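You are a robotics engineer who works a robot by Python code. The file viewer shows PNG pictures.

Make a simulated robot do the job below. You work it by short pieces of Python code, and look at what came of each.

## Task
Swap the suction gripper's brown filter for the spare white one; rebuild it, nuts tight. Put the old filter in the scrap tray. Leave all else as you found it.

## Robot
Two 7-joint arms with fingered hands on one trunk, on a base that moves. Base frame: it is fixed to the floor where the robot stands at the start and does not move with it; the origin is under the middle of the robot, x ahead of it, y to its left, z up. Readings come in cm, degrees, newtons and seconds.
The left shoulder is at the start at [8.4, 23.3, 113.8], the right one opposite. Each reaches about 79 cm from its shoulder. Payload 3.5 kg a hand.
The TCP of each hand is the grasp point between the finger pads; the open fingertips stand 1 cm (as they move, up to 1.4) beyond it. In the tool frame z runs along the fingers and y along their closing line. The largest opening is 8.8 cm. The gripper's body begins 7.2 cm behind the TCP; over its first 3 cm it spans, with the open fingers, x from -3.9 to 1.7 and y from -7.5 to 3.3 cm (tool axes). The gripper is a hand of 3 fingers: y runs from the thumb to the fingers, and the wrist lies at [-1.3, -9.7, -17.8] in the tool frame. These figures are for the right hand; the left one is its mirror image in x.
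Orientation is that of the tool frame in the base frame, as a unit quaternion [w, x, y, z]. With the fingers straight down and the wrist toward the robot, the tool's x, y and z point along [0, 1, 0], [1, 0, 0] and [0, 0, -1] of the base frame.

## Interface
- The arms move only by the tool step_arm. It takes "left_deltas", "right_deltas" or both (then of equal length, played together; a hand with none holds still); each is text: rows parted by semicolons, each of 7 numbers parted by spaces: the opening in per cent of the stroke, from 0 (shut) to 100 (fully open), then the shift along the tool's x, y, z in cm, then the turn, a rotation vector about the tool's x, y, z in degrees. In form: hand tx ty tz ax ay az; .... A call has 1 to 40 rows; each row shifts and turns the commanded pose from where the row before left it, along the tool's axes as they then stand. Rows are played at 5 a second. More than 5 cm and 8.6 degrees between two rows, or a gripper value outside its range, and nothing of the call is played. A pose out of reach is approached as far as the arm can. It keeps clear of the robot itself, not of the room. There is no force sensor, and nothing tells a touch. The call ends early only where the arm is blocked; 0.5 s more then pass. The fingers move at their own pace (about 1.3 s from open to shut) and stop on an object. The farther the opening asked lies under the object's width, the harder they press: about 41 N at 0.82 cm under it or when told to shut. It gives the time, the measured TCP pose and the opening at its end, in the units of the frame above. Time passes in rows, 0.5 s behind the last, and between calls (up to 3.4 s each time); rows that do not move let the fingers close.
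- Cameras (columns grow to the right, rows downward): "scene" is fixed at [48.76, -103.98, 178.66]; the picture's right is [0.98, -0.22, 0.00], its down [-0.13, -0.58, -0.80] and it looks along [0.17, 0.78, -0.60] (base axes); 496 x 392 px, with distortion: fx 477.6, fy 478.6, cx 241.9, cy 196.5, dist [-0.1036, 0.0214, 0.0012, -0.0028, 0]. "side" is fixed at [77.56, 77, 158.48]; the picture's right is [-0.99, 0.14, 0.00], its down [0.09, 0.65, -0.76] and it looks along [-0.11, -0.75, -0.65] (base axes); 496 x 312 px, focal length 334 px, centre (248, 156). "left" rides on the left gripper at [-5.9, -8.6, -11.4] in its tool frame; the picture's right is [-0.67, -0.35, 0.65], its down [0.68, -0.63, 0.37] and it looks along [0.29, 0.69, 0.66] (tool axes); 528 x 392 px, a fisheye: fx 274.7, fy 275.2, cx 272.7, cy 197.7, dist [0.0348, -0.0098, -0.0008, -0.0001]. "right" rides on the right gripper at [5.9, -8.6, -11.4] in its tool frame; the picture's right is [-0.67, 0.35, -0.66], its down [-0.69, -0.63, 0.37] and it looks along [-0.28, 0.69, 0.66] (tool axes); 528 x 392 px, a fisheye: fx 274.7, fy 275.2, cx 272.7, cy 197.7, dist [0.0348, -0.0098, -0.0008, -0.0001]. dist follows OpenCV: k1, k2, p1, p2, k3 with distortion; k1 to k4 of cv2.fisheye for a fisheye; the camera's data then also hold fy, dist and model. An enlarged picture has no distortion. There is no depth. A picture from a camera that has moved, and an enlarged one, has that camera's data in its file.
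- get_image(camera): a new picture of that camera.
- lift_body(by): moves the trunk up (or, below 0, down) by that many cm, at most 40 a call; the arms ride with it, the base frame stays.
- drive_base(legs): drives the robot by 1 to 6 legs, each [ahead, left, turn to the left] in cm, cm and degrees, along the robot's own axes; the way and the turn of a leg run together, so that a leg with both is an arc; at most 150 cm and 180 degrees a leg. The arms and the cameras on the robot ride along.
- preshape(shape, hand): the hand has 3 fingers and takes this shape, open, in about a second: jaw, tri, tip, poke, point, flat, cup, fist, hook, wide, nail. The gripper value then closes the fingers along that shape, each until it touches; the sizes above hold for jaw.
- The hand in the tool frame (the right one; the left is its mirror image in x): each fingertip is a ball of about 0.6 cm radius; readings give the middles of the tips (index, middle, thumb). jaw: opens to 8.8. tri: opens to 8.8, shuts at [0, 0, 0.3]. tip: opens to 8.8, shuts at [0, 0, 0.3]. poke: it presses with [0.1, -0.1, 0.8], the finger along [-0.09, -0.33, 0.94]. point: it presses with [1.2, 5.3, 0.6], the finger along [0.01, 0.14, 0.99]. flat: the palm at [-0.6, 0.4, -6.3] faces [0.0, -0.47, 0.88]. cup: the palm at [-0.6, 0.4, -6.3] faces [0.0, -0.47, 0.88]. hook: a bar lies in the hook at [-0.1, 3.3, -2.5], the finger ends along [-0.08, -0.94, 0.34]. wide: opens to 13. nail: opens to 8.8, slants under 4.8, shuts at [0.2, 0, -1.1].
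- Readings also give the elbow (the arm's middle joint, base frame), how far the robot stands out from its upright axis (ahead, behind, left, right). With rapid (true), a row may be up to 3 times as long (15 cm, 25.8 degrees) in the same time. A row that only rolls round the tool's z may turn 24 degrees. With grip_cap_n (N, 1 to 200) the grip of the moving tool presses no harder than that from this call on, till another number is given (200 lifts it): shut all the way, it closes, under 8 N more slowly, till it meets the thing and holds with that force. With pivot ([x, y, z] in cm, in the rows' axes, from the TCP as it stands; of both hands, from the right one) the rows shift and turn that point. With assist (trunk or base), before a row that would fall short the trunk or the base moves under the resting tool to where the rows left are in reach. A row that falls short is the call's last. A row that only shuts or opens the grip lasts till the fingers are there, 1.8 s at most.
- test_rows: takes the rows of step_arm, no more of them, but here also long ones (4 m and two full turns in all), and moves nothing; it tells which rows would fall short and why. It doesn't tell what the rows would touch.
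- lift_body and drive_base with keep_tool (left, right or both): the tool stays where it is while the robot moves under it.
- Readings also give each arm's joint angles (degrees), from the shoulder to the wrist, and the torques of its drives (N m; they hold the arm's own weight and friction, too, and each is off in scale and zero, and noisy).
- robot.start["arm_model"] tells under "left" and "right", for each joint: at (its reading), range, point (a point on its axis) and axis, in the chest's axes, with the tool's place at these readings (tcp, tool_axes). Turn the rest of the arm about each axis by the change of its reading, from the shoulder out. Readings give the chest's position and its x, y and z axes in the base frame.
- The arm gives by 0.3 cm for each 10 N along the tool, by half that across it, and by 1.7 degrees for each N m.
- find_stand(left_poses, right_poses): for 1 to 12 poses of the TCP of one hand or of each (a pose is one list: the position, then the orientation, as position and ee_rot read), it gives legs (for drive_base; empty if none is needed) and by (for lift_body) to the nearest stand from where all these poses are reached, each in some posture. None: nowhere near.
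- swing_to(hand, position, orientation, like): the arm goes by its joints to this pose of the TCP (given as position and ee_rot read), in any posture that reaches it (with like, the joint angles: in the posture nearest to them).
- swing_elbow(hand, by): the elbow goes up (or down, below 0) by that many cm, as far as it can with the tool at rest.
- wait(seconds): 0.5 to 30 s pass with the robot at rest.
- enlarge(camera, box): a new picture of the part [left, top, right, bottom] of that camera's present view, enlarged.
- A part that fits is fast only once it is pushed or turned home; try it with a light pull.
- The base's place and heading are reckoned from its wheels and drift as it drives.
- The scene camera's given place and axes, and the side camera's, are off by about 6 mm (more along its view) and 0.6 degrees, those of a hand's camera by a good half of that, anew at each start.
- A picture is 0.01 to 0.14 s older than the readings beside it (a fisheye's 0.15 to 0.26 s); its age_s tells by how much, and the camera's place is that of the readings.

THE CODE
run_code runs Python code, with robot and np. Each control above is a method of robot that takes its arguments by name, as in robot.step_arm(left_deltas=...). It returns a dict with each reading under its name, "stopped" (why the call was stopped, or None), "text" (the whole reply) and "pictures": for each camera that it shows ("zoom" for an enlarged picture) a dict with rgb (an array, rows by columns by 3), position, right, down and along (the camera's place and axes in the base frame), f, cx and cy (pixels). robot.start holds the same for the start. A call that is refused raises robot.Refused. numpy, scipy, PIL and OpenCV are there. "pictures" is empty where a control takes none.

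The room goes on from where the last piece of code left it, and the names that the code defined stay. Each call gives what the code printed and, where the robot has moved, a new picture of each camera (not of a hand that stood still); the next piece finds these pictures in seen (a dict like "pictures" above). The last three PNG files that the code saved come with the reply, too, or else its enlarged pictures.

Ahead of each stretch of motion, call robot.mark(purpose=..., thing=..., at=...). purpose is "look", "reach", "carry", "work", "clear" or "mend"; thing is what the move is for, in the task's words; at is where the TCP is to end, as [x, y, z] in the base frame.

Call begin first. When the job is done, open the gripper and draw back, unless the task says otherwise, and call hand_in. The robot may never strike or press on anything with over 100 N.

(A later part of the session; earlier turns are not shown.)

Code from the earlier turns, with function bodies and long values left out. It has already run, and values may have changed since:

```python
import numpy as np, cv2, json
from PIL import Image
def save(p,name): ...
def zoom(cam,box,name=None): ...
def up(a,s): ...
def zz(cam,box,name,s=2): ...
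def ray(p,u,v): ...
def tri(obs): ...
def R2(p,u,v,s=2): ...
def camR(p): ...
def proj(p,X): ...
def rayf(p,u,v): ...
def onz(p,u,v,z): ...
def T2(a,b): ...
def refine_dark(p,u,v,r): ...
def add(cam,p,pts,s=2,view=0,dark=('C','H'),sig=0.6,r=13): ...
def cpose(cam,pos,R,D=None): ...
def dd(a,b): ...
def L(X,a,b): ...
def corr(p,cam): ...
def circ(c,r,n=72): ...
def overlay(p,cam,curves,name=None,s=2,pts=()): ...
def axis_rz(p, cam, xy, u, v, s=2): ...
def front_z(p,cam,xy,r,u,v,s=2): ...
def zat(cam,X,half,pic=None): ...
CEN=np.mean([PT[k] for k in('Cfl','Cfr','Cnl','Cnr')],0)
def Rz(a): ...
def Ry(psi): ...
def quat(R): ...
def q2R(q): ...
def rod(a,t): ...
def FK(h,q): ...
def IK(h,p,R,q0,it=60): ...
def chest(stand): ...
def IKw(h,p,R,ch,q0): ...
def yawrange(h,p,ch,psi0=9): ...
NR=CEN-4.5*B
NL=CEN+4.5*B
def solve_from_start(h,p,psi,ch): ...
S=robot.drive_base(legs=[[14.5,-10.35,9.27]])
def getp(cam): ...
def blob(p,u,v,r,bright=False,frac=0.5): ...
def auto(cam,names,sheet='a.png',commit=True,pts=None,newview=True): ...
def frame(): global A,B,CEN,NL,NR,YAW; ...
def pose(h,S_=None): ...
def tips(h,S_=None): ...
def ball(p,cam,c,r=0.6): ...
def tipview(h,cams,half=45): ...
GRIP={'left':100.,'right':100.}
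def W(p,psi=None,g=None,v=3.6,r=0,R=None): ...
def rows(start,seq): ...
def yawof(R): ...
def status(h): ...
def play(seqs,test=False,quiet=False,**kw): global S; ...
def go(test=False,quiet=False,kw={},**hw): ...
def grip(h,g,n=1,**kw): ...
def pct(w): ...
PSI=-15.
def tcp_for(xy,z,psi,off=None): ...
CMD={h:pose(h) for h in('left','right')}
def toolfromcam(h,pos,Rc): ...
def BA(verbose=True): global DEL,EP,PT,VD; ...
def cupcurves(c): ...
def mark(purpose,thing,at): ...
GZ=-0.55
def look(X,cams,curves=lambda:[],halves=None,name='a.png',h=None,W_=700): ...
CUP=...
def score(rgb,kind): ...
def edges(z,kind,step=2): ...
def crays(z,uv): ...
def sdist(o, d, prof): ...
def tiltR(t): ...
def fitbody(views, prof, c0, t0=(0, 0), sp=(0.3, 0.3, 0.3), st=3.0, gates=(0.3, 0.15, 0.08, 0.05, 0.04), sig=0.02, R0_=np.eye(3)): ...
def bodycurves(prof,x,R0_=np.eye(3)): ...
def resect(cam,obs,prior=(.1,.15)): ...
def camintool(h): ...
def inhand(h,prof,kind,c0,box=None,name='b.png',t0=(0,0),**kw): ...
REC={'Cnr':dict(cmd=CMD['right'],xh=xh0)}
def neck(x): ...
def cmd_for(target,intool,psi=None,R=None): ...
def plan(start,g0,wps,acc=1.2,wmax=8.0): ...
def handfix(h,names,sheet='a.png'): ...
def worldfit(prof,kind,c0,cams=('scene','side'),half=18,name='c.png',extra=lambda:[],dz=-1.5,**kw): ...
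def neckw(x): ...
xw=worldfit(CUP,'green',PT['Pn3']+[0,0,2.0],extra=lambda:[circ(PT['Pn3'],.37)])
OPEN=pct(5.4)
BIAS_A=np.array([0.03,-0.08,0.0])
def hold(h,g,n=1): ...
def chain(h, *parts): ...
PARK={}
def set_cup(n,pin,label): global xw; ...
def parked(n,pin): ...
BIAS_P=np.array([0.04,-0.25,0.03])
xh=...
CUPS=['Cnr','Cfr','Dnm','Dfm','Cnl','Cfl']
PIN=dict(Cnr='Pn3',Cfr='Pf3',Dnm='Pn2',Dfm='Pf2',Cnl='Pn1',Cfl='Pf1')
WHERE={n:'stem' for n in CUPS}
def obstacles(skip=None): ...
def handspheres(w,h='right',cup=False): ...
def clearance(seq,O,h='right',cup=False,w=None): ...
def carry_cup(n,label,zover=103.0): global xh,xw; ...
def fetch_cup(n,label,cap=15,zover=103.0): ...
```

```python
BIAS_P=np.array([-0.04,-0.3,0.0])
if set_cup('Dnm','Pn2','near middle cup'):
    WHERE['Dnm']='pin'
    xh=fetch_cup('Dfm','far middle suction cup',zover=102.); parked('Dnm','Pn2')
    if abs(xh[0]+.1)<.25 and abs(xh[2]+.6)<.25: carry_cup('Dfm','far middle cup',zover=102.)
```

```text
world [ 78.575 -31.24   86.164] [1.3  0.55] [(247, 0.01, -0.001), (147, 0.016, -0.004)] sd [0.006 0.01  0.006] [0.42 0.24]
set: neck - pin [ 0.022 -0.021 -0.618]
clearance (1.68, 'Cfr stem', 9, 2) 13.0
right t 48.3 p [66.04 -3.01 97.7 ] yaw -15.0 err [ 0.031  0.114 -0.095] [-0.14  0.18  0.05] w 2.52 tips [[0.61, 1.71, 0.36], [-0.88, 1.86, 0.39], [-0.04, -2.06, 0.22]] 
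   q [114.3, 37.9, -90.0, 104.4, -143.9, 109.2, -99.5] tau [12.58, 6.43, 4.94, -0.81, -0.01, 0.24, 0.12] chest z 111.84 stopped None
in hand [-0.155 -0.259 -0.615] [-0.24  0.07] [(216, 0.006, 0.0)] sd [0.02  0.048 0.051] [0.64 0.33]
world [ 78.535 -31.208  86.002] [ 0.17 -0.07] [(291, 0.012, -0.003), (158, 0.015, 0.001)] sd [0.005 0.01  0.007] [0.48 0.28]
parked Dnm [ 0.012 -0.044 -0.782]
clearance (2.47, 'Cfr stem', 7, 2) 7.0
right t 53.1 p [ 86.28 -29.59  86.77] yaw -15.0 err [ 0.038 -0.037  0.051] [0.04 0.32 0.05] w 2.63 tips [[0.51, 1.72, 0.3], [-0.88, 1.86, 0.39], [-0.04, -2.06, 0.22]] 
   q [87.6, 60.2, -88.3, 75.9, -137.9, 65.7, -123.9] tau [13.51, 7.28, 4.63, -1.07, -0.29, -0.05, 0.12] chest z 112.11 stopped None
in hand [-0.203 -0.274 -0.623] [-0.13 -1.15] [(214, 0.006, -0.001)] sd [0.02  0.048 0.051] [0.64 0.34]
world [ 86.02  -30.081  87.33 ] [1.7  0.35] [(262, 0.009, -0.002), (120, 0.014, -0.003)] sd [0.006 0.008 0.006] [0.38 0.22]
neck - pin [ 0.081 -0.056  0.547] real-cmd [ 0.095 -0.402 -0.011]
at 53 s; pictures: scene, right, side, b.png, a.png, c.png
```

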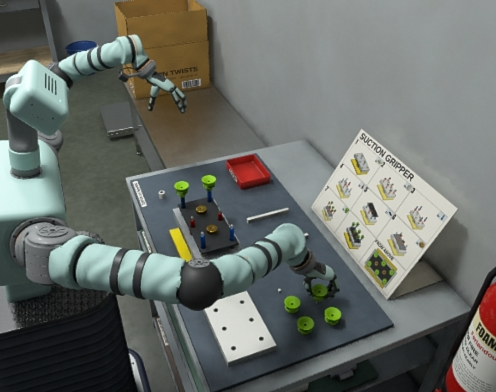

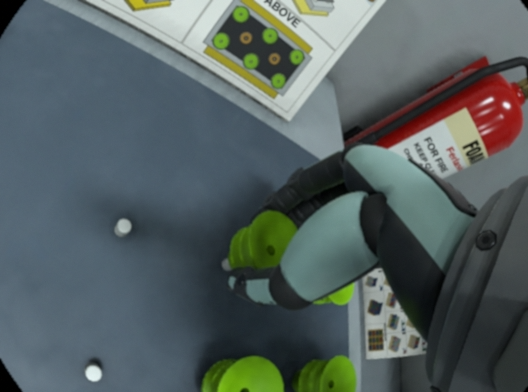

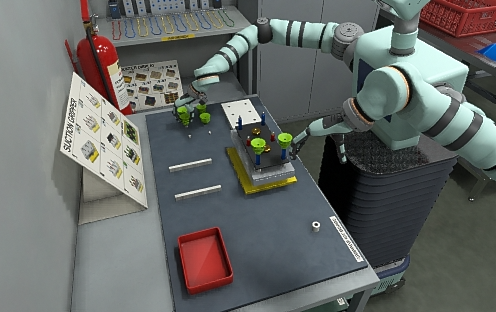

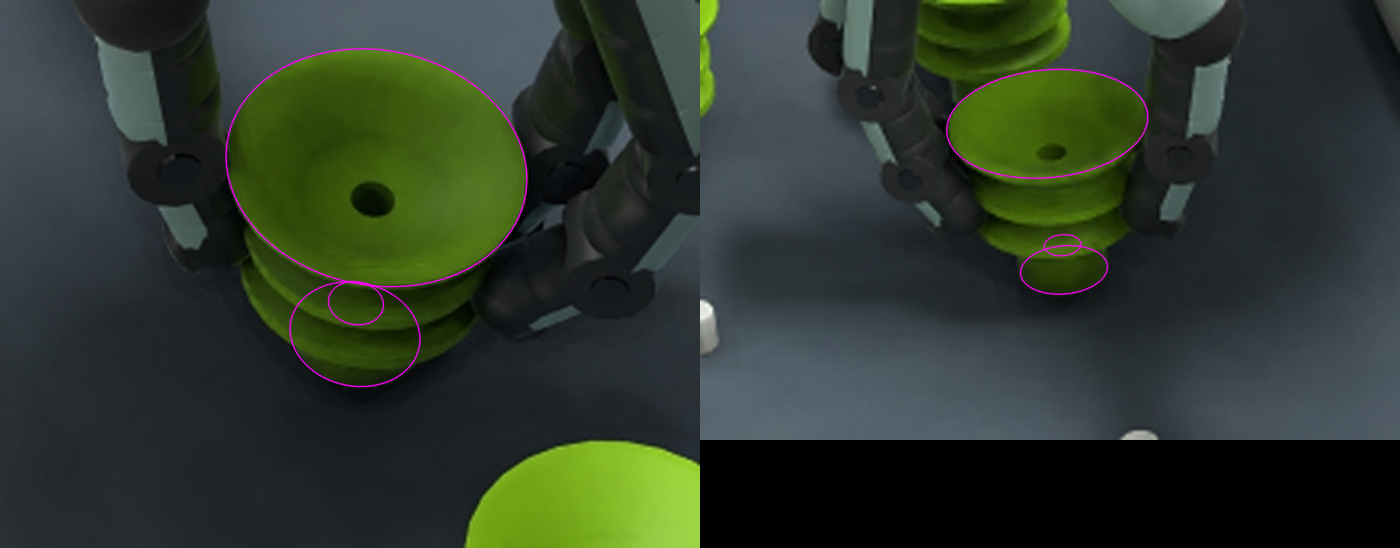

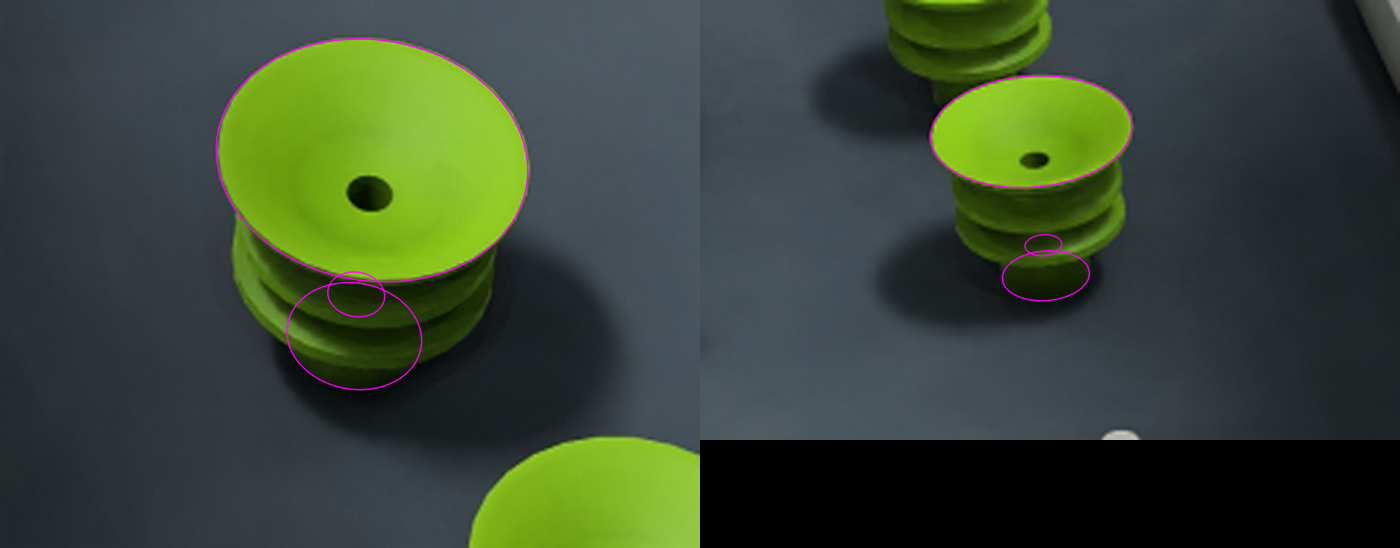

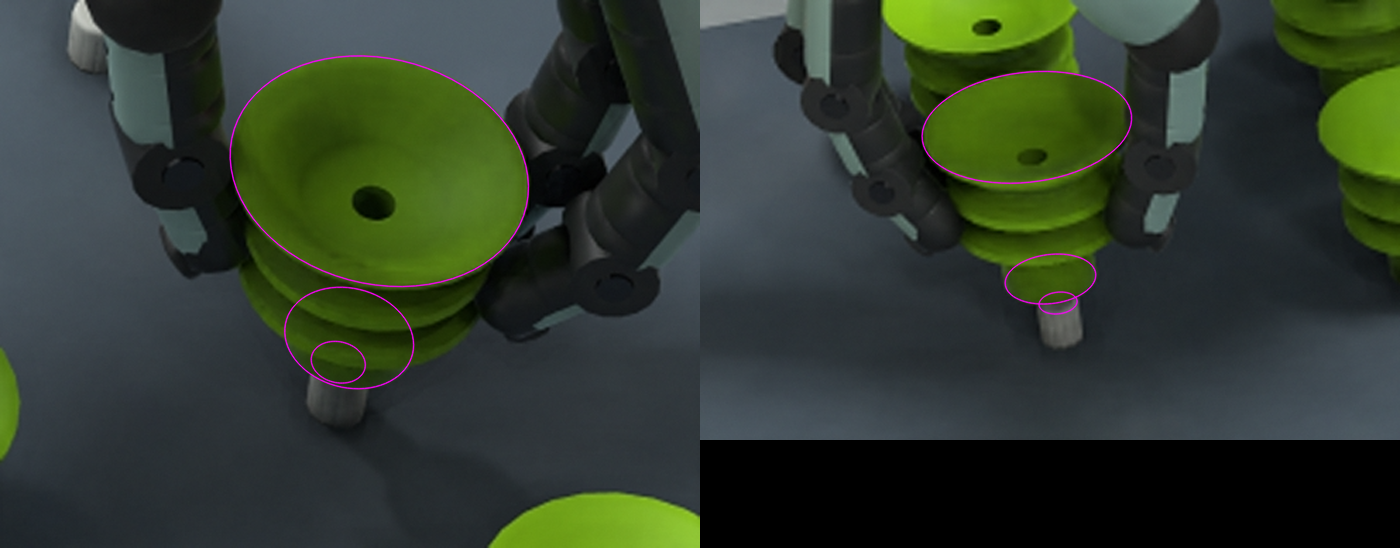

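```python
BIAS_P=np.array([-0.03,-0.34,0.0])
if set_cup('Dfm','Pf2','far middle cup'):
    WHERE['Dfm']='pin'
    xh=fetch_cup('Cnl','near left suction cup',zover=103.); parked('Dfm','Pf2')
    if abs(xh[0]+.1)<.25 and abs(xh[2]+.6)<.25: carry_cup('Cnl','near left cup',zover=103.)
```

```text
world [ 85.959 -29.973  86.06 ] [0.79 0.68] [(223, 0.009, -0.001), (136, 0.016, -0.004)] sd [0.006 0.009 0.006] [0.45 0.27]
set: neck - pin [ 0.004  0.008 -0.723]
clearance (1.78, 'Cfr stem', 10, 2) 21.0
right t 61.5 p [56.8   4.55 99.59] yaw -15.0 err [ 0.128  0.077 -0.002] [-0.14  0.18  0.05] w 2.57 tips [[0.6, 1.81, 0.27], [-0.9, 1.93, 0.36], [0.14, -2.0, 0.29]] 
   q [121.2, 22.5, -86.0, 102.7, -141.2, 119.7, -92.7] tau [11.39, 6.83, 4.8, -1.8, -0.04, -0.02, 0.11] chest z 112.1 stopped None
in hand [-0.215 -0.22  -0.533] [-0.59  0.08] [(211, 0.005, -0.0)] sd [0.021 0.049 0.053] [0.64 0.32]
world [ 85.949 -29.955  85.998] [ 0.21 -0.04] [(277, 0.01, -0.001), (190, 0.013, -0.001)] sd [0.005 0.009 0.007] [0.48 0.27]
parked Dfm [ 0.029 -0.003 -0.786]
clearance (1.62, 'Cfr stem', 10, 16) 23.0
right t 65.9 p [ 77.7  -23.72  86.83] yaw -15.0 err [0.025 0.034 0.027] [0.04 0.32 0.05] w 2.52 tips [[0.57, 1.69, 0.25], [-0.98, 2.03, 0.42], [0.11, -2.08, 0.3]] 
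   q [90.2, 63.0, -91.2, 100.1, -150.7, 79.7, -107.9] tau [11.83, 6.47, 5.0, 0.18, -0.41, -0.06, 0.15] chest z 112.05 stopped None
in hand [-0.307 -0.275 -0.495] [0.04 0.56] [(194, 0.007, -0.001)] sd [0.023 0.053 0.059] [0.69 0.34]
world [ 77.365 -24.204  87.279] [0.09 0.84] [(273, 0.008, -0.001), (118, 0.013, -0.001)] sd [0.005 0.01  0.006] [0.4  0.21]
neck - pin [-0.08   0.056  0.493] real-cmd [ 0.035 -0.225 -0.019]
at 66 s; pictures: scene, right, side, b.png, a.png, c.png
```

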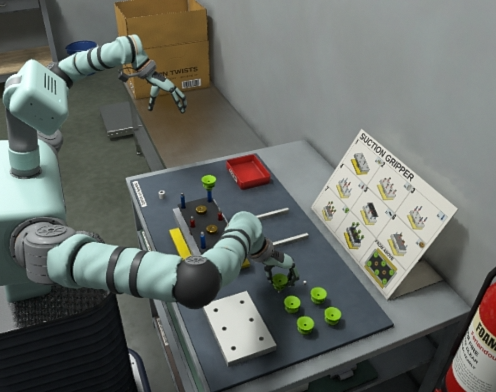

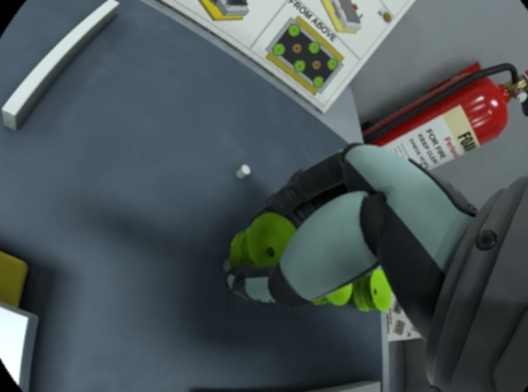

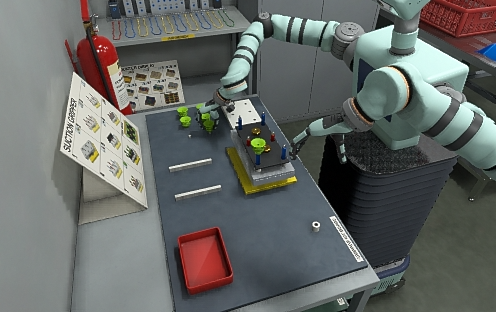

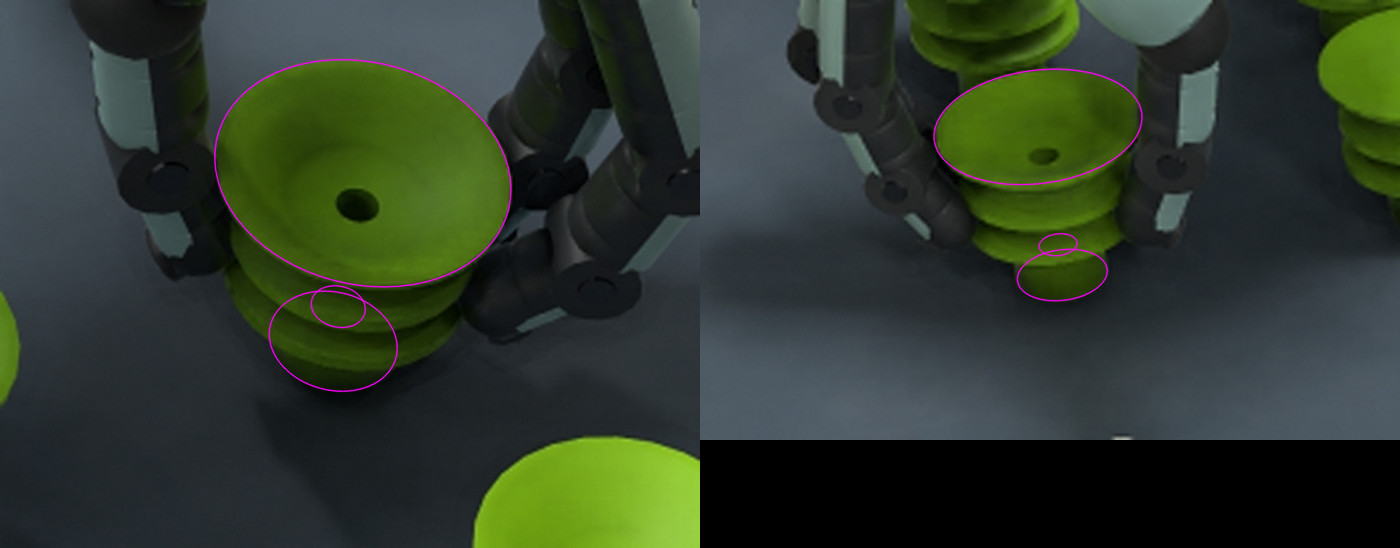

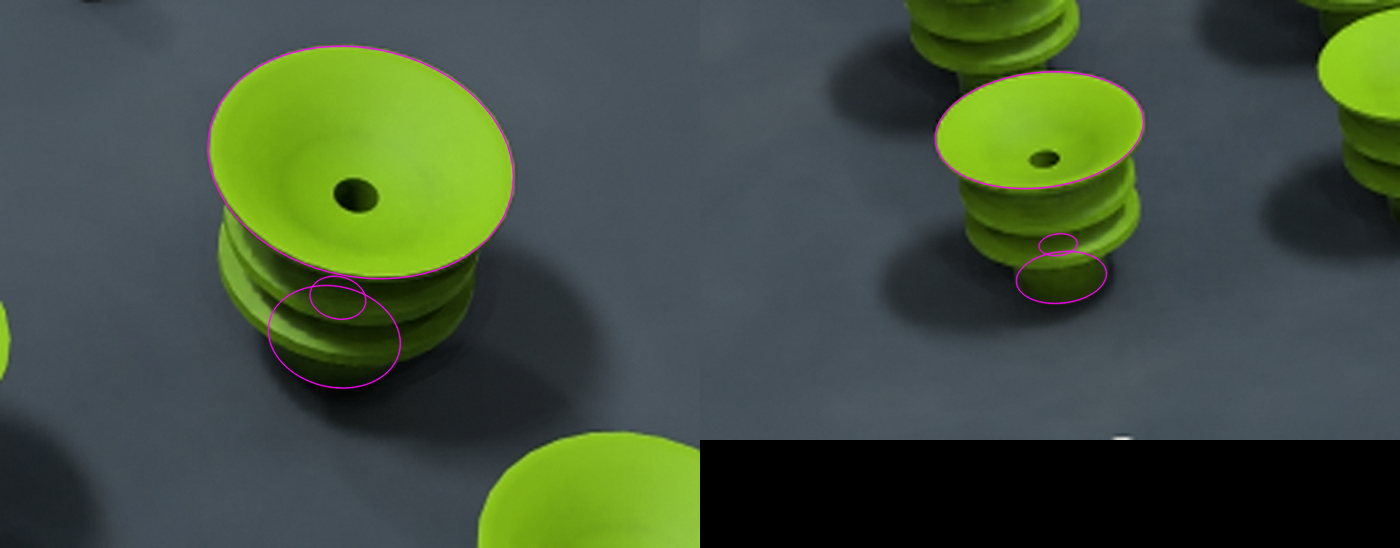

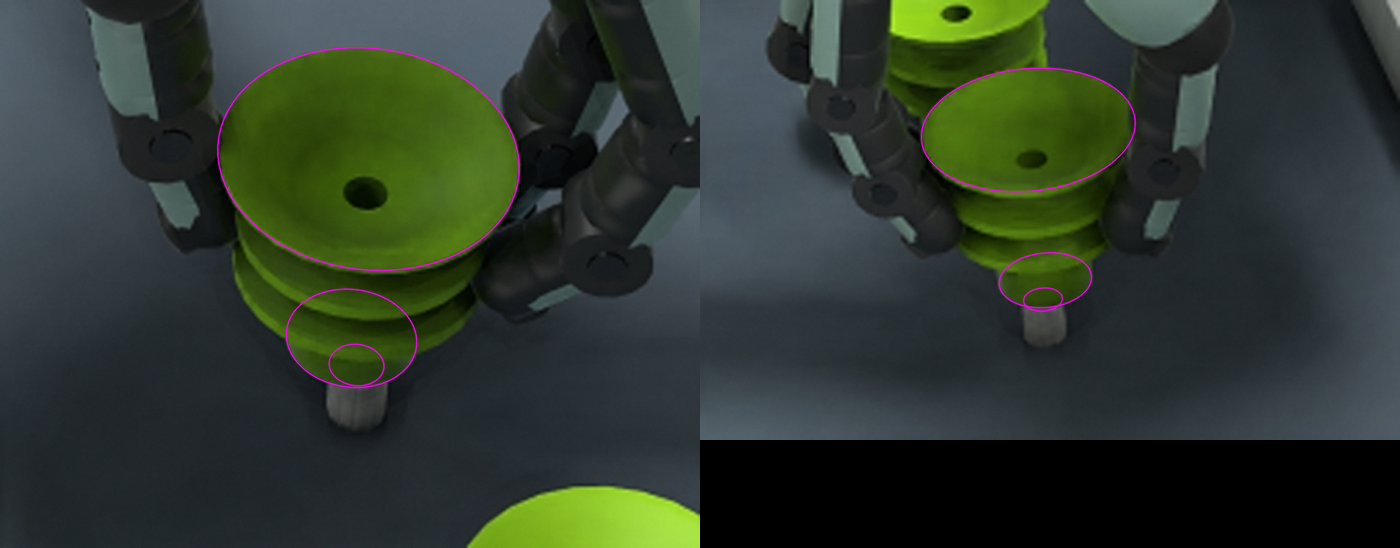

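```python
BIAS_P=np.array([0.02,-0.27,0.0])
if set_cup('Cnl','Pn1','near left cup'):
    WHERE['Cnl']='pin'
    xh=fetch_cup('Cfl','far left suction cup',zover=103.); parked('Cnl','Pn1')
    if abs(xh[0]+.1)<.25 and abs(xh[2]+.6)<.25:
        carry_cup('Cfl','far left cup',zover=102.5)
        ok=set_cup('Cfl','Pf1','far left cup'); print(ok)
z1=zat('scene',CEN-[0,0,5],42); Image.fromarray(up(z1['rgb'],2.5)).save('a.png')
z2=zat('side',CEN-[0,0,5],42); Image.fromarray(up(z2['rgb'],2.5)).save('c.png')
```

```text
world [ 77.464 -24.287  86.086] [0.63 1.04] [(259, 0.009, -0.003), (123, 0.015, -0.002)] sd [0.005 0.01  0.006] [0.42 0.24]
set: neck - pin [ 0.008 -0.    -0.699]
clearance (1.33, 'Cfr stem', 7, 2) 17.0
right t 73.7 p [64.54  5.8  99.55] yaw -14.8 err [-0.024  0.043 -0.045] [-0.14  0.18  0.21] w 2.58 tips [[0.54, 1.76, 0.31], [-0.96, 1.9, 0.25], [-0.02, -2.09, 0.22]] 
   q [117.4, 21.9, -87.5, 87.4, -142.2, 112.5, -103.0] tau [12.44, 6.84, 5.1, -1.02, -0.11, 0.07, 0.14] chest z 112.39 stopped None
in hand [-0.073 -0.261 -0.626] [-0.55  0.06] [(220, 0.005, -0.0)] sd [0.019 0.046 0.049] [0.62 0.34]
world [ 77.447 -24.251  85.997] [ 0.16 -0.09] [(273, 0.01, 0.0), (166, 0.013, -0.0)] sd [0.005 0.01  0.007] [0.47 0.28]
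parked Cnl [ 0.048  0.013 -0.79 ]
clearance (3.1, 'Cnl parked', 18, 11) 7.0
right t 78.0 p [ 85.   -22.75  86.63] yaw -15.0 err [-0.021  0.007 -0.081] [0.04 0.32 0.05] w 2.53 tips [[0.46, 1.76, 0.23], [-0.94, 1.94, 0.41], [-0.1, -2.15, 0.19]] 
   q [89.4, 53.0, -88.2, 77.1, -143.2, 72.8, -118.9] tau [13.86, 7.85, 4.76, -0.26, -0.34, -0.04, 0.12] chest z 112.21 stopped None
in hand [-0.136 -0.269 -0.622] [-0.5  -1.39] [(220, 0.006, -0.001)] sd [0.02  0.047 0.048] [0.63 0.35]
world [ 84.826 -23.12   87.177] [2.23 0.35] [(243, 0.01, -0.002), (122, 0.016, -0.002)] sd [0.006 0.009 0.006] [0.38 0.22]
neck - pin [0.015 0.029 0.393] real-cmd [ 0.1   -0.301 -0.156]
world [ 84.823 -23.127  86.226] [2.18 0.42] [(220, 0.01, -0.002), (128, 0.015, -0.002)] sd [0.006 0.009 0.006] [0.43 0.25]
set: neck - pin [ 0.009  0.02  -0.559]
True
at 79 s; pictures: scene, right, side, b.png, a.png, c.png
```

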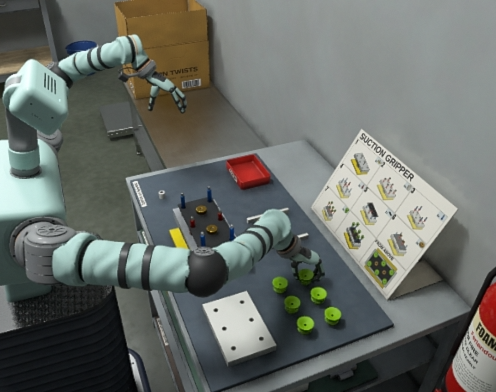

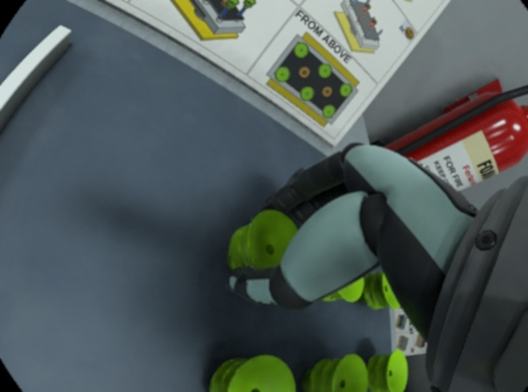

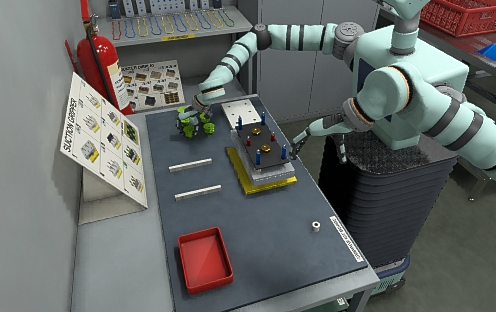

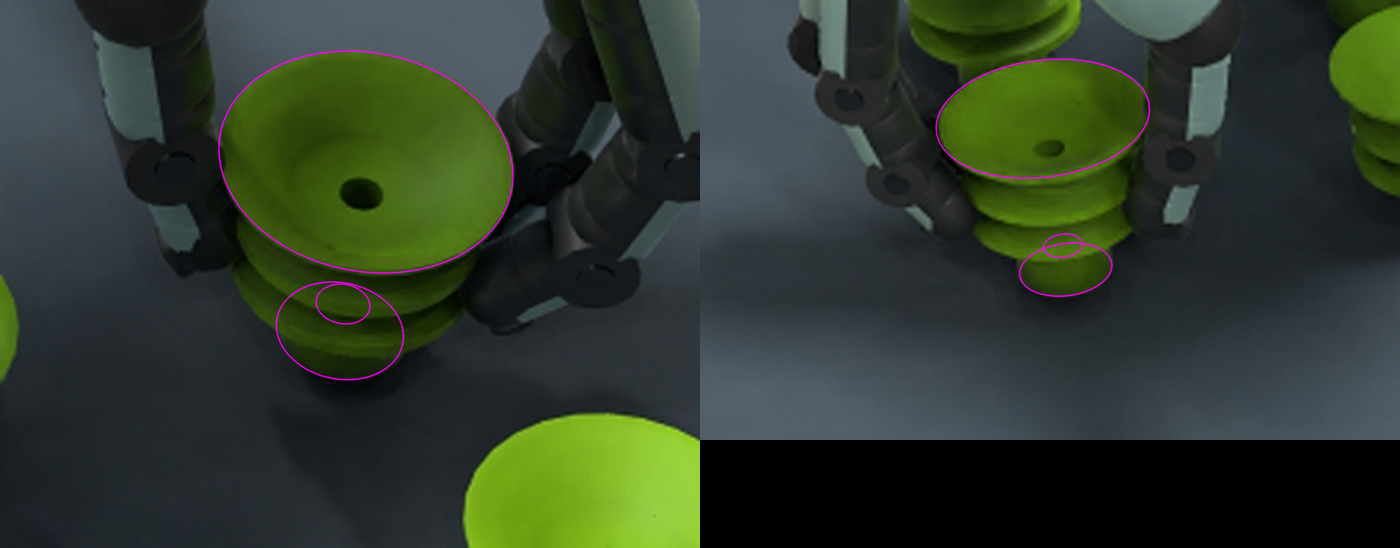

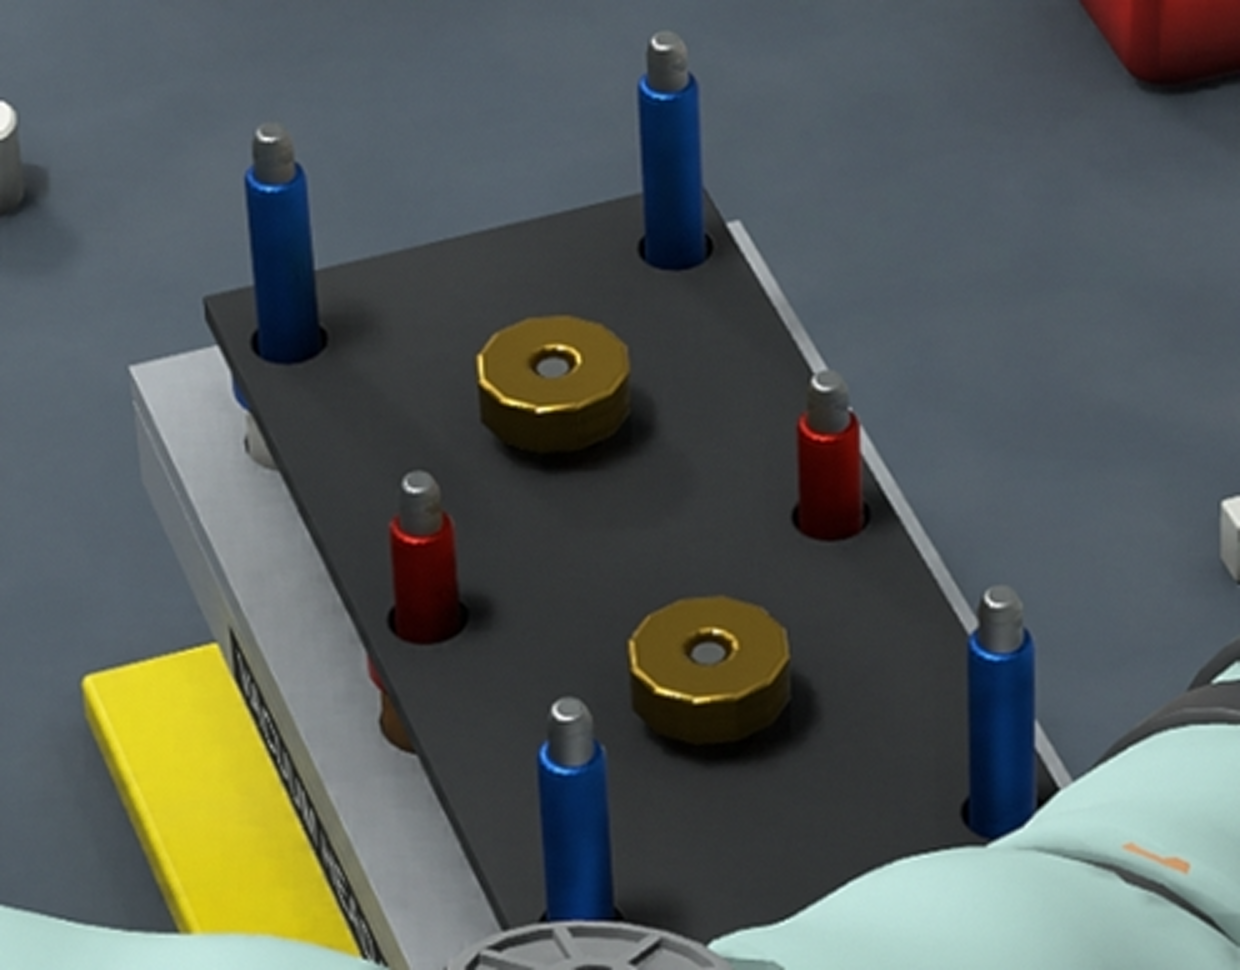

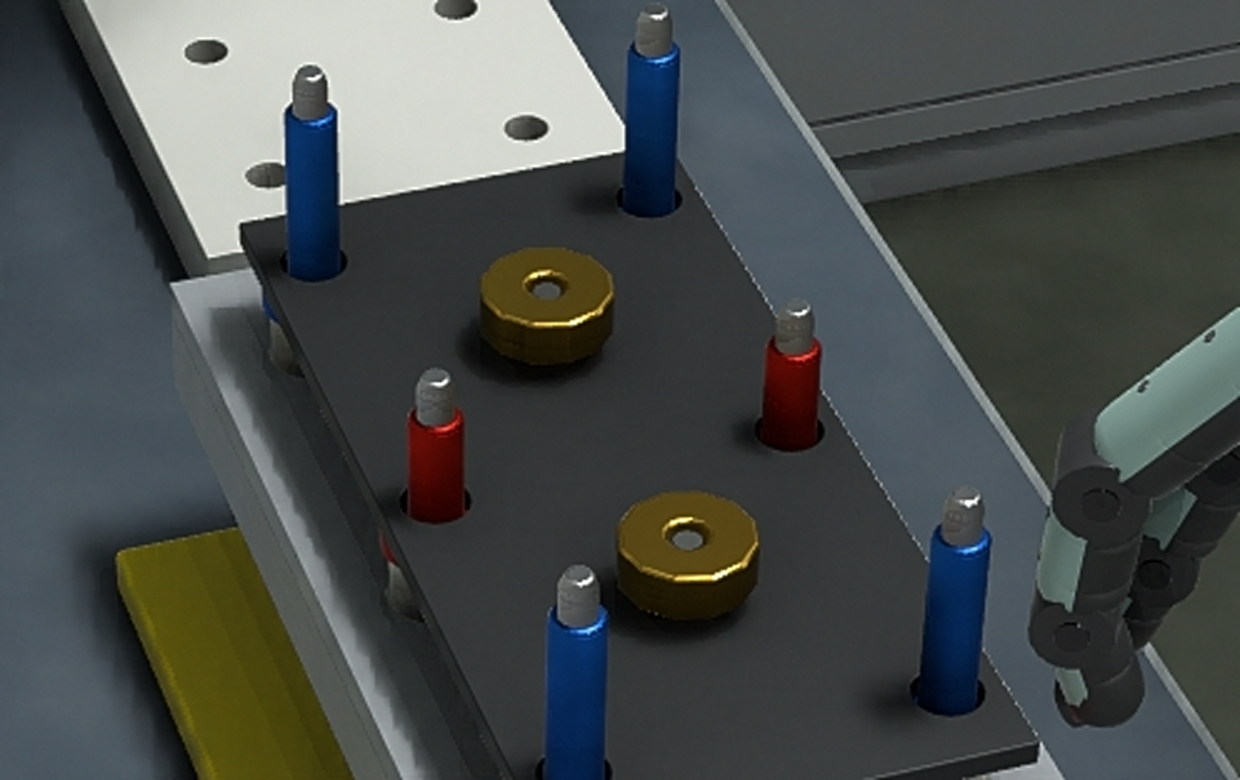

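```python
def RC(z,cam,u,v,s): q=corr(z,cam); return (q['position'],rayf(q,(u+.5)/s-.5,(v+.5)/s-.5))
TOP={}
for n,a,b in [('Cnl',(269,131),(964,495)),('Cfl',(664,39),(577,574)),('Dnm',(419,481),(795,306)),('Dfm',(826,378),(434,377)),('Cnr',(567,708),(654,11)),('Cfr',(999,595),(310,74))]:
    X,e=tri([RC(z1,'scene',*a,2.5),RC(z2,'side',*b,2.5)]); TOP[n]=X; print(n,X,X-PT[n],round(e[0],3))
STUD={}
for n,a,b,c in [('L',(553,367),(687,539),NL),('R',(708,653),(546,290),NR)]:
    X,e=tri([RC(z1,'scene',*a,2.5),RC(z2,'side',*b,2.5)]); STUD[n]=X; print('stud',n,X,(X-c)[:2],round(e[0],3))
print('body top',front_z(z1,'scene',PT['Cnl'],.58,276,188,2.5),front_z(z1,'scene',PT['Dnm'],.58,423,541,2.5))
NUT=[(1.40,0.)]+[(1.475,z) for z in np.linspace(-.08,-1.05,6)]
NUTX={}
for n,c in(('L',NL),('R',NR)): NUTX[n]=worldfit(NUT,'brass',[c[0],c[1],94.68],dz=-.5,half=14,name='b.png' if n=='L' else None)
p,R=pose('right')
z3=zat('scene',p+[0,0,3.5],32); Image.fromarray(up(z3['rgb'],2)).save('a.png')
z4=zat('side',p+[0,0,3.5],26); Image.fromarray(up(z4['rgb'],2)).save('c.png')
```

```text
Cnl [56.568  4.276 98.207] [-0.017  0.007 -1.934] 0.027
Cfl [64.455  5.556 98.222] [-0.022  0.004 -1.923] 0.031
Dnm [58.045 -4.621 96.418] [ 0.015 -0.003 -1.928] 0.003
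Dfm [65.919 -3.309 96.424] [-0.004  0.02  -1.921] 0.02
Cnr [ 59.475 -13.473  98.204] [-0.01   0.026 -1.938] 0.015
Cfr [ 67.353 -12.164  98.19 ] [-0.027  0.047 -1.954] 0.001
stud L [61.253  0.462 94.573] [-0.004 -0.007] 0.005
stud R [62.698 -8.423 94.573] [-0.009 -0.01 ] 0.009
body top 97.279 95.464
world [61.241  0.472 94.703] [0.05 0.44] [(180, 0.013, -0.01), (177, 0.013, -0.009)] sd [0.01  0.007 0.005] [0.37 0.68]
world [62.693 -8.407 94.7  ] [-0.09  0.35] [(188, 0.013, -0.01), (163, 0.015, -0.006)] sd [0.01  0.007 0.005] [0.37 0.67]
at 79 s; pictures: b.png, a.png, c.png
```

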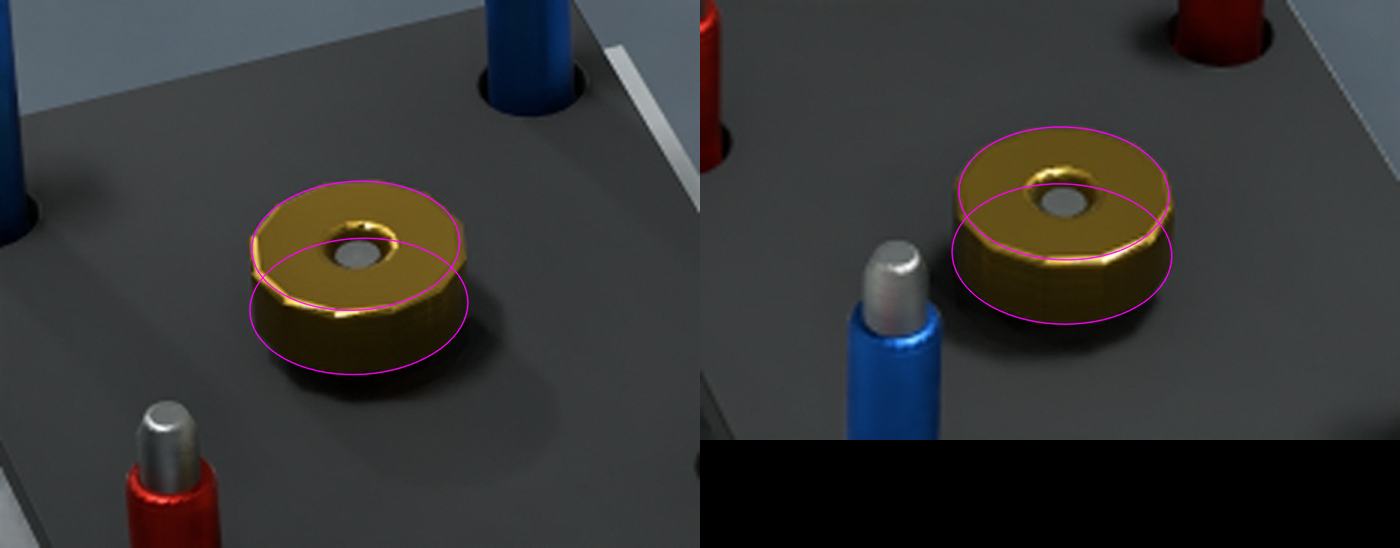

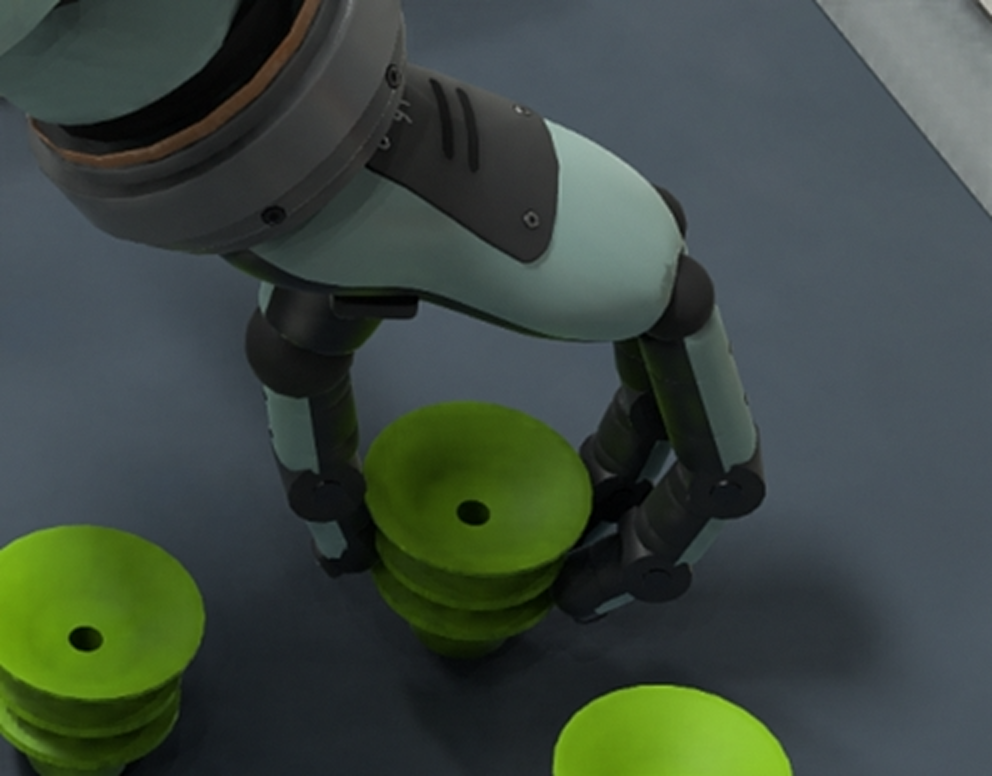

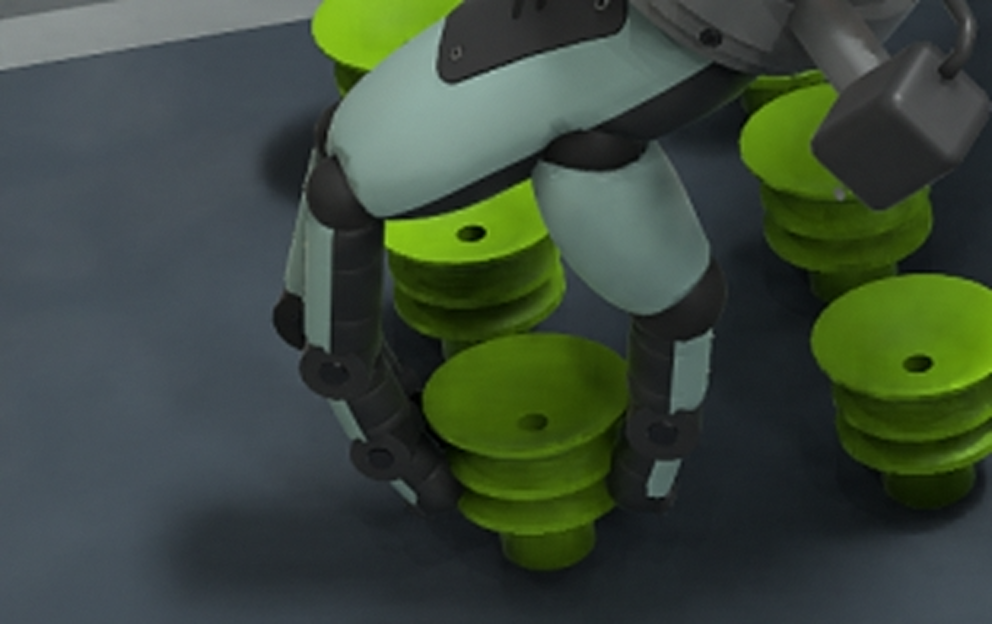

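```python
xh,_=inhand('right',CUP,'green',xh[:3],name=None)
Rr=CMD['right'][1]; pr=xw[:3]-Rr@xh[:3]
def onx(z,cam,u,v,x0,s=2):
    o,d=RC(z,cam,u,v,s); o=Rr.T@(o-pr); d=Rr.T@d; return (o+d*(x0-o[0])/d[0]).round(2)
for x0 in(-1.8,-2.1,-2.4): print('mid PIP',onx(z3,'scene',723,493,x0),'edge',onx(z3,'scene',766,487,x0+.2))
for x0 in(-1.6,-1.9): print('mid DIP',onx(z3,'scene',657,581,x0))
print('thumb IP',onx(z3,'scene',322,497,-.7),onx(z4,'side',661,432,.7),'MCP',onx(z3,'scene',298,350,0),onx(z4,'side',680,298,0),onx(z3,'scene',246,345,0),onx(z4,'side',724,295,0))
for x0 in(1.4,1.7,2.0): print('idx PIP',onx(z4,'side',335,373,x0),'DIP',onx(z4,'side',379,457,x0-.3))
print('mid PIP from side',onx(z4,'side',273,315,-1.), 'nail',onx(z3,'scene',580,622,-1.0),onx(z3,'scene',335,574,-0.1))
ch=(np.array(S['chest position']),np.array(S['chest axes']).T)
def yawscan(h,p,psis):
    q=np.array(S[h+'_joint angles']); p0,Rr_=pose(h); y0=yawof(Rr_)
    for s in np.linspace(0,1,10): q,e=IKw(h,p0+(np.array(p)-p0)*s,Ry(y0+(psis[0]-y0)*s),ch,q)
    a=psis[0]
    for b in psis:
        for y in np.linspace(a,b,6): q,e=IKw(h,p,Ry(y),ch,q)
        a=b; P=FK(h,q)[2]; print('  ',b,q.round(0),round(e,2),'elbow',(ch[0]+ch[1]@P[3]).round(0))
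for n,c in(('R',NR),('L',NL)):
    print(n); yawscan('right',[c[0],c[1],94.5],[-15,-45,-75,-105,-135,-165,-105,-45,15,45,60])
```

```text
in hand [-0.131 -0.283 -0.64 ] [-0.32 -1.52] [(216, 0.007, -0.001)] sd [0.019 0.046 0.048] [0.62 0.34]
mid PIP [-1.8   3.66 -3.08] edge [-1.6   4.42 -3.04]
mid PIP [-2.1   3.6  -3.39] edge [-1.9   4.35 -3.35]
mid PIP [-2.4   3.54 -3.7 ] edge [-2.2   4.29 -3.67]
mid DIP [-1.6   2.79 -0.65]
mid DIP [-1.9   2.73 -0.97]
thumb IP [-0.7  -3.01 -1.55] [ 0.7  -3.06 -1.25] MCP [ 0.   -3.58 -4.41] [-0.   -3.53 -3.88] [ 0.   -4.48 -4.5 ] [ 0.   -4.38 -4.01]
idx PIP [ 1.4   2.85 -2.64] DIP [ 1.1   2.38 -0.5 ]
idx PIP [ 1.7   2.73 -2.87] DIP [ 1.4   2.26 -0.74]
idx PIP [ 2.    2.62 -3.09] DIP [ 1.7   2.15 -0.97]
mid PIP from side [-1.    4.8  -2.11] nail [-1.    1.67  1.08] [-0.1  -2.57  1.01]
R
   -15 [ 108.   45.  -91.  119. -151.  111.  -94.] 0.0 elbow [ 56. -34. 121.]
   -45 [ 110.   37.  -92.  107. -147.  128.  -81.] 0.0 elbow [ 57. -30. 121.]
   -75 [ 109.   31.  -91.   93. -142.  142.  -70.] 0.0 elbow [ 57. -27. 120.]
   -105 [ 106.   28.  -89.   80. -138.  152.  -57.] 0.0 elbow [ 57. -26. 118.]
   -135 [ 100.   28.  -80.   71. -138.  160.  -40.] 0.0 elbow [ 57. -27. 115.]
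   -165 [  89.   30.  -62.   69. -139.  161.  -12.] 0.0 elbow [ 57. -29. 110.]
   -105 [ 107.   28.  -90.   80. -136.  150.  -56.] 0.0 elbow [ 57. -26. 118.]
   -45 [ 111.   37.  -93.  107. -145.  127.  -79.] 0.0 elbow [ 56. -30. 121.]
   15 [ 104.   55.  -90.  125. -149.   87. -110.] 0.0 elbow [ 55. -40. 120.]
   45 [ 100.   63.  -87.  124. -134.   61. -137.] 0.0 elbow [ 54. -44. 119.]
   60 [  99.   65.  -88.  120. -119.   50. -158.] 0.0 elbow [ 53. -45. 119.]
L
   -15 [ 111.   29.  -90.  105. -149.  114.  -93.] 0.0 elbow [ 56. -25. 120.]
   -45 [ 113.   20.  -91.   91. -145.  130.  -82.] 0.0 elbow [ 55. -21. 120.]
   -75 [ 113.   14.  -91.   75. -140.  143.  -73.] 0.0 elbow [ 54. -18. 119.]
   -105 [ 111.   11.  -91.   59. -136.  154.  -62.] 0.0 elbow [ 54. -17. 117.]
   -135 [ 106.   10.  -84.   50. -136.  161.  -44.] 0.0 elbow [ 54. -17. 115.]
   -165 [  95.   13.  -62.   52. -141.  159.  -12.] 0.0 elbow [ 56. -20. 111.]
   -105 [ 112.   11.  -92.   59. -134.  153.  -61.] 0.0 elbow [ 54. -17. 117.]
   -45 [ 114.   20.  -92.   91. -143.  129.  -81.] 0.0 elbow [ 55. -21. 120.]
   15 [ 107.   38.  -88.  114. -149.   93. -108.] 0.0 elbow [ 57. -31. 120.]
   45 [ 102.   46.  -85.  115. -139.   69. -132.] 0.0 elbow [ 57. -35. 118.]
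   60 [ 100.   48.  -84.  112. -127.   58. -150.] 0.0 elbow [ 56. -37. 117.]
at 79 s; pictures: 322_zoom.png
```

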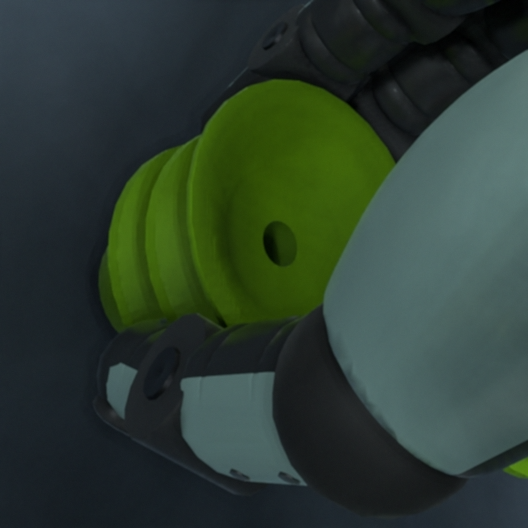

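```python
WHERE['Cfl']='pin'
def obstacles(skip=None):
    O=[]
    for n in CUPS:
        if n==skip: continue
        O.append((n+' stem',PT[n][:2],0.6,PT[n][2]-2.85)); O.append((n+' barb',PT[n][:2],0.4,PT[n][2]-1.9))
        if WHERE[n]=='stem': O.append((n,PT[n][:2],2.0,PT[n][2]+.71))
        elif WHERE[n]=='pin': O.append((n+' parked',PT[PIN[n]][:2],2.0,86.72))
    return O
def handspheres(w,h='right',cup=False):
    a=w/2+.65; k=(a-1.94)
    L_=[([.55,a-.1,.4],.65),([-.93,a,.4],.65),([0,-a-.05,.35],.65)]
    L_+=[([.8,2.35+.8*k,-.8],.7),([1.05,2.85+.45*k,-2.9],.8),([1.1,2.4+.25*k,-5],.8),([1.1,1.9,-7.3],.9)]
    L_+=[([-1.2,2.75+.8*k,-.9],.7),([-1.5,3.6+.42*k,-3.3],.8),([-1.5,3.+.2*k,-5.3],.8),([-1.5,2.3,-7.6],.9)]
    L_+=[([0,-2.8-.75*k,-1.4],.8),([0,-3.4-.35*k,-4.2],.95),([0,-3,-6.5],1.5),([5.9,-8.6,-11.4],2.5),([-1.3,-9.7,-17.8],5)]
    if cup: L_+=[([-.1,-.2,1.5],.95),([-.1,-.2,-.3],1.9)]
    C=np.array([l[0] for l in L_],float)
    if h=='left': C[:,0]*=-1
    return C,np.array([l[1] for l in L_])
NOPEN=pct(4.2); Y0,Y1=-110.,50.
p=CMD['right'][0]; tg=np.array([*STUD['R'][:2],96.4])-[0.03,-0.08,0]; top=np.array([tg[0],tg[1],101.5]); u=(p-top)*[1,1,0]; u/=np.linalg.norm(u)
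seq=chain('right',OPEN,[W(p+[0,0,5.5],r=(3,5)),W(top+u*10,-80,NOPEN,r=(6,4)),W(top,Y0,r=(3,2)),W(tg,v=1.5)])
print(clearance(seq,[o for o in obstacles() if o[0]!='Cfl parked']))
r=play({'right':seq},test=True)
if 'every row' in r['text']:
    mark('clear','parked cup',p+[0,0,3]); play({'right':seq[:1]},quiet=True)
    mark('reach','right nut',tg); play({'right':seq[1:]}); parked('Cfl','Pf1')
    def nutinhand(c,h='right',name='b.png',sp=(.3,.3,.1),**kw):
        p,R=pose(h); return inhand(h,NUT,'brass',CMD[h][1].T@(np.array(c)-(p+CMD[h][0])/2),name=name,sp=sp,st=.3,gates=(.45,.3,.15,.08,.06),**kw)[0]
    xn=nutinhand(NUTX['R'][:3]); print('real-cmd',NUTX['R'][:3]-CMD['right'][1]@xn[:3]-CMD['right'][0])
    look(NUTX['R'][:3]+[0,0,1.5],['scene','side'],h='right',name='c.png',halves=dict(scene=36,side=30))
```

```text
(1.23, 'Cnr stem', 19, 7)
20 rows: every row is in reach
right fingertips at the last pose, as now bent (base frame): [[62.6, -10.1, 96.1], [61.2, -9.8, 96.0], [63.3, -6.3, 96.1]]
right t 85.1 p [62.69 -8.5  96.43] yaw -109.7 err [ 0.022 -0.157  0.03 ] [0.04 0.23 0.3 ] w 4.15 tips [[0.46, 2.74, 0.28], [-0.94, 2.71, 0.31], [0.06, -2.65, 0.2]] 
   q [114.5, 29.0, -97.3, 79.4, -118.9, 141.3, -47.8] tau [12.78, 7.6, 4.34, -1.7, 0.05, 0.34, 0.14] chest z 112.21 stopped None
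world [ 84.824 -23.051  85.996] [ 0.45 -0.01] [(253, 0.011, -0.0), (193, 0.015, 0.003)] sd [0.005 0.01  0.007] [0.48 0.28]
parked Cfl [ 0.03   0.011 -0.79 ]
in hand [0.049 0.051 1.921] [0.08 0.05] [(178, 0.019, -0.005)] sd [0.023 0.031 0.045] [0.29 0.29]
real-cmd [-0.003  0.     0.221]
at 85 s; pictures: scene, right, side, a.png, b.png, c.png
```

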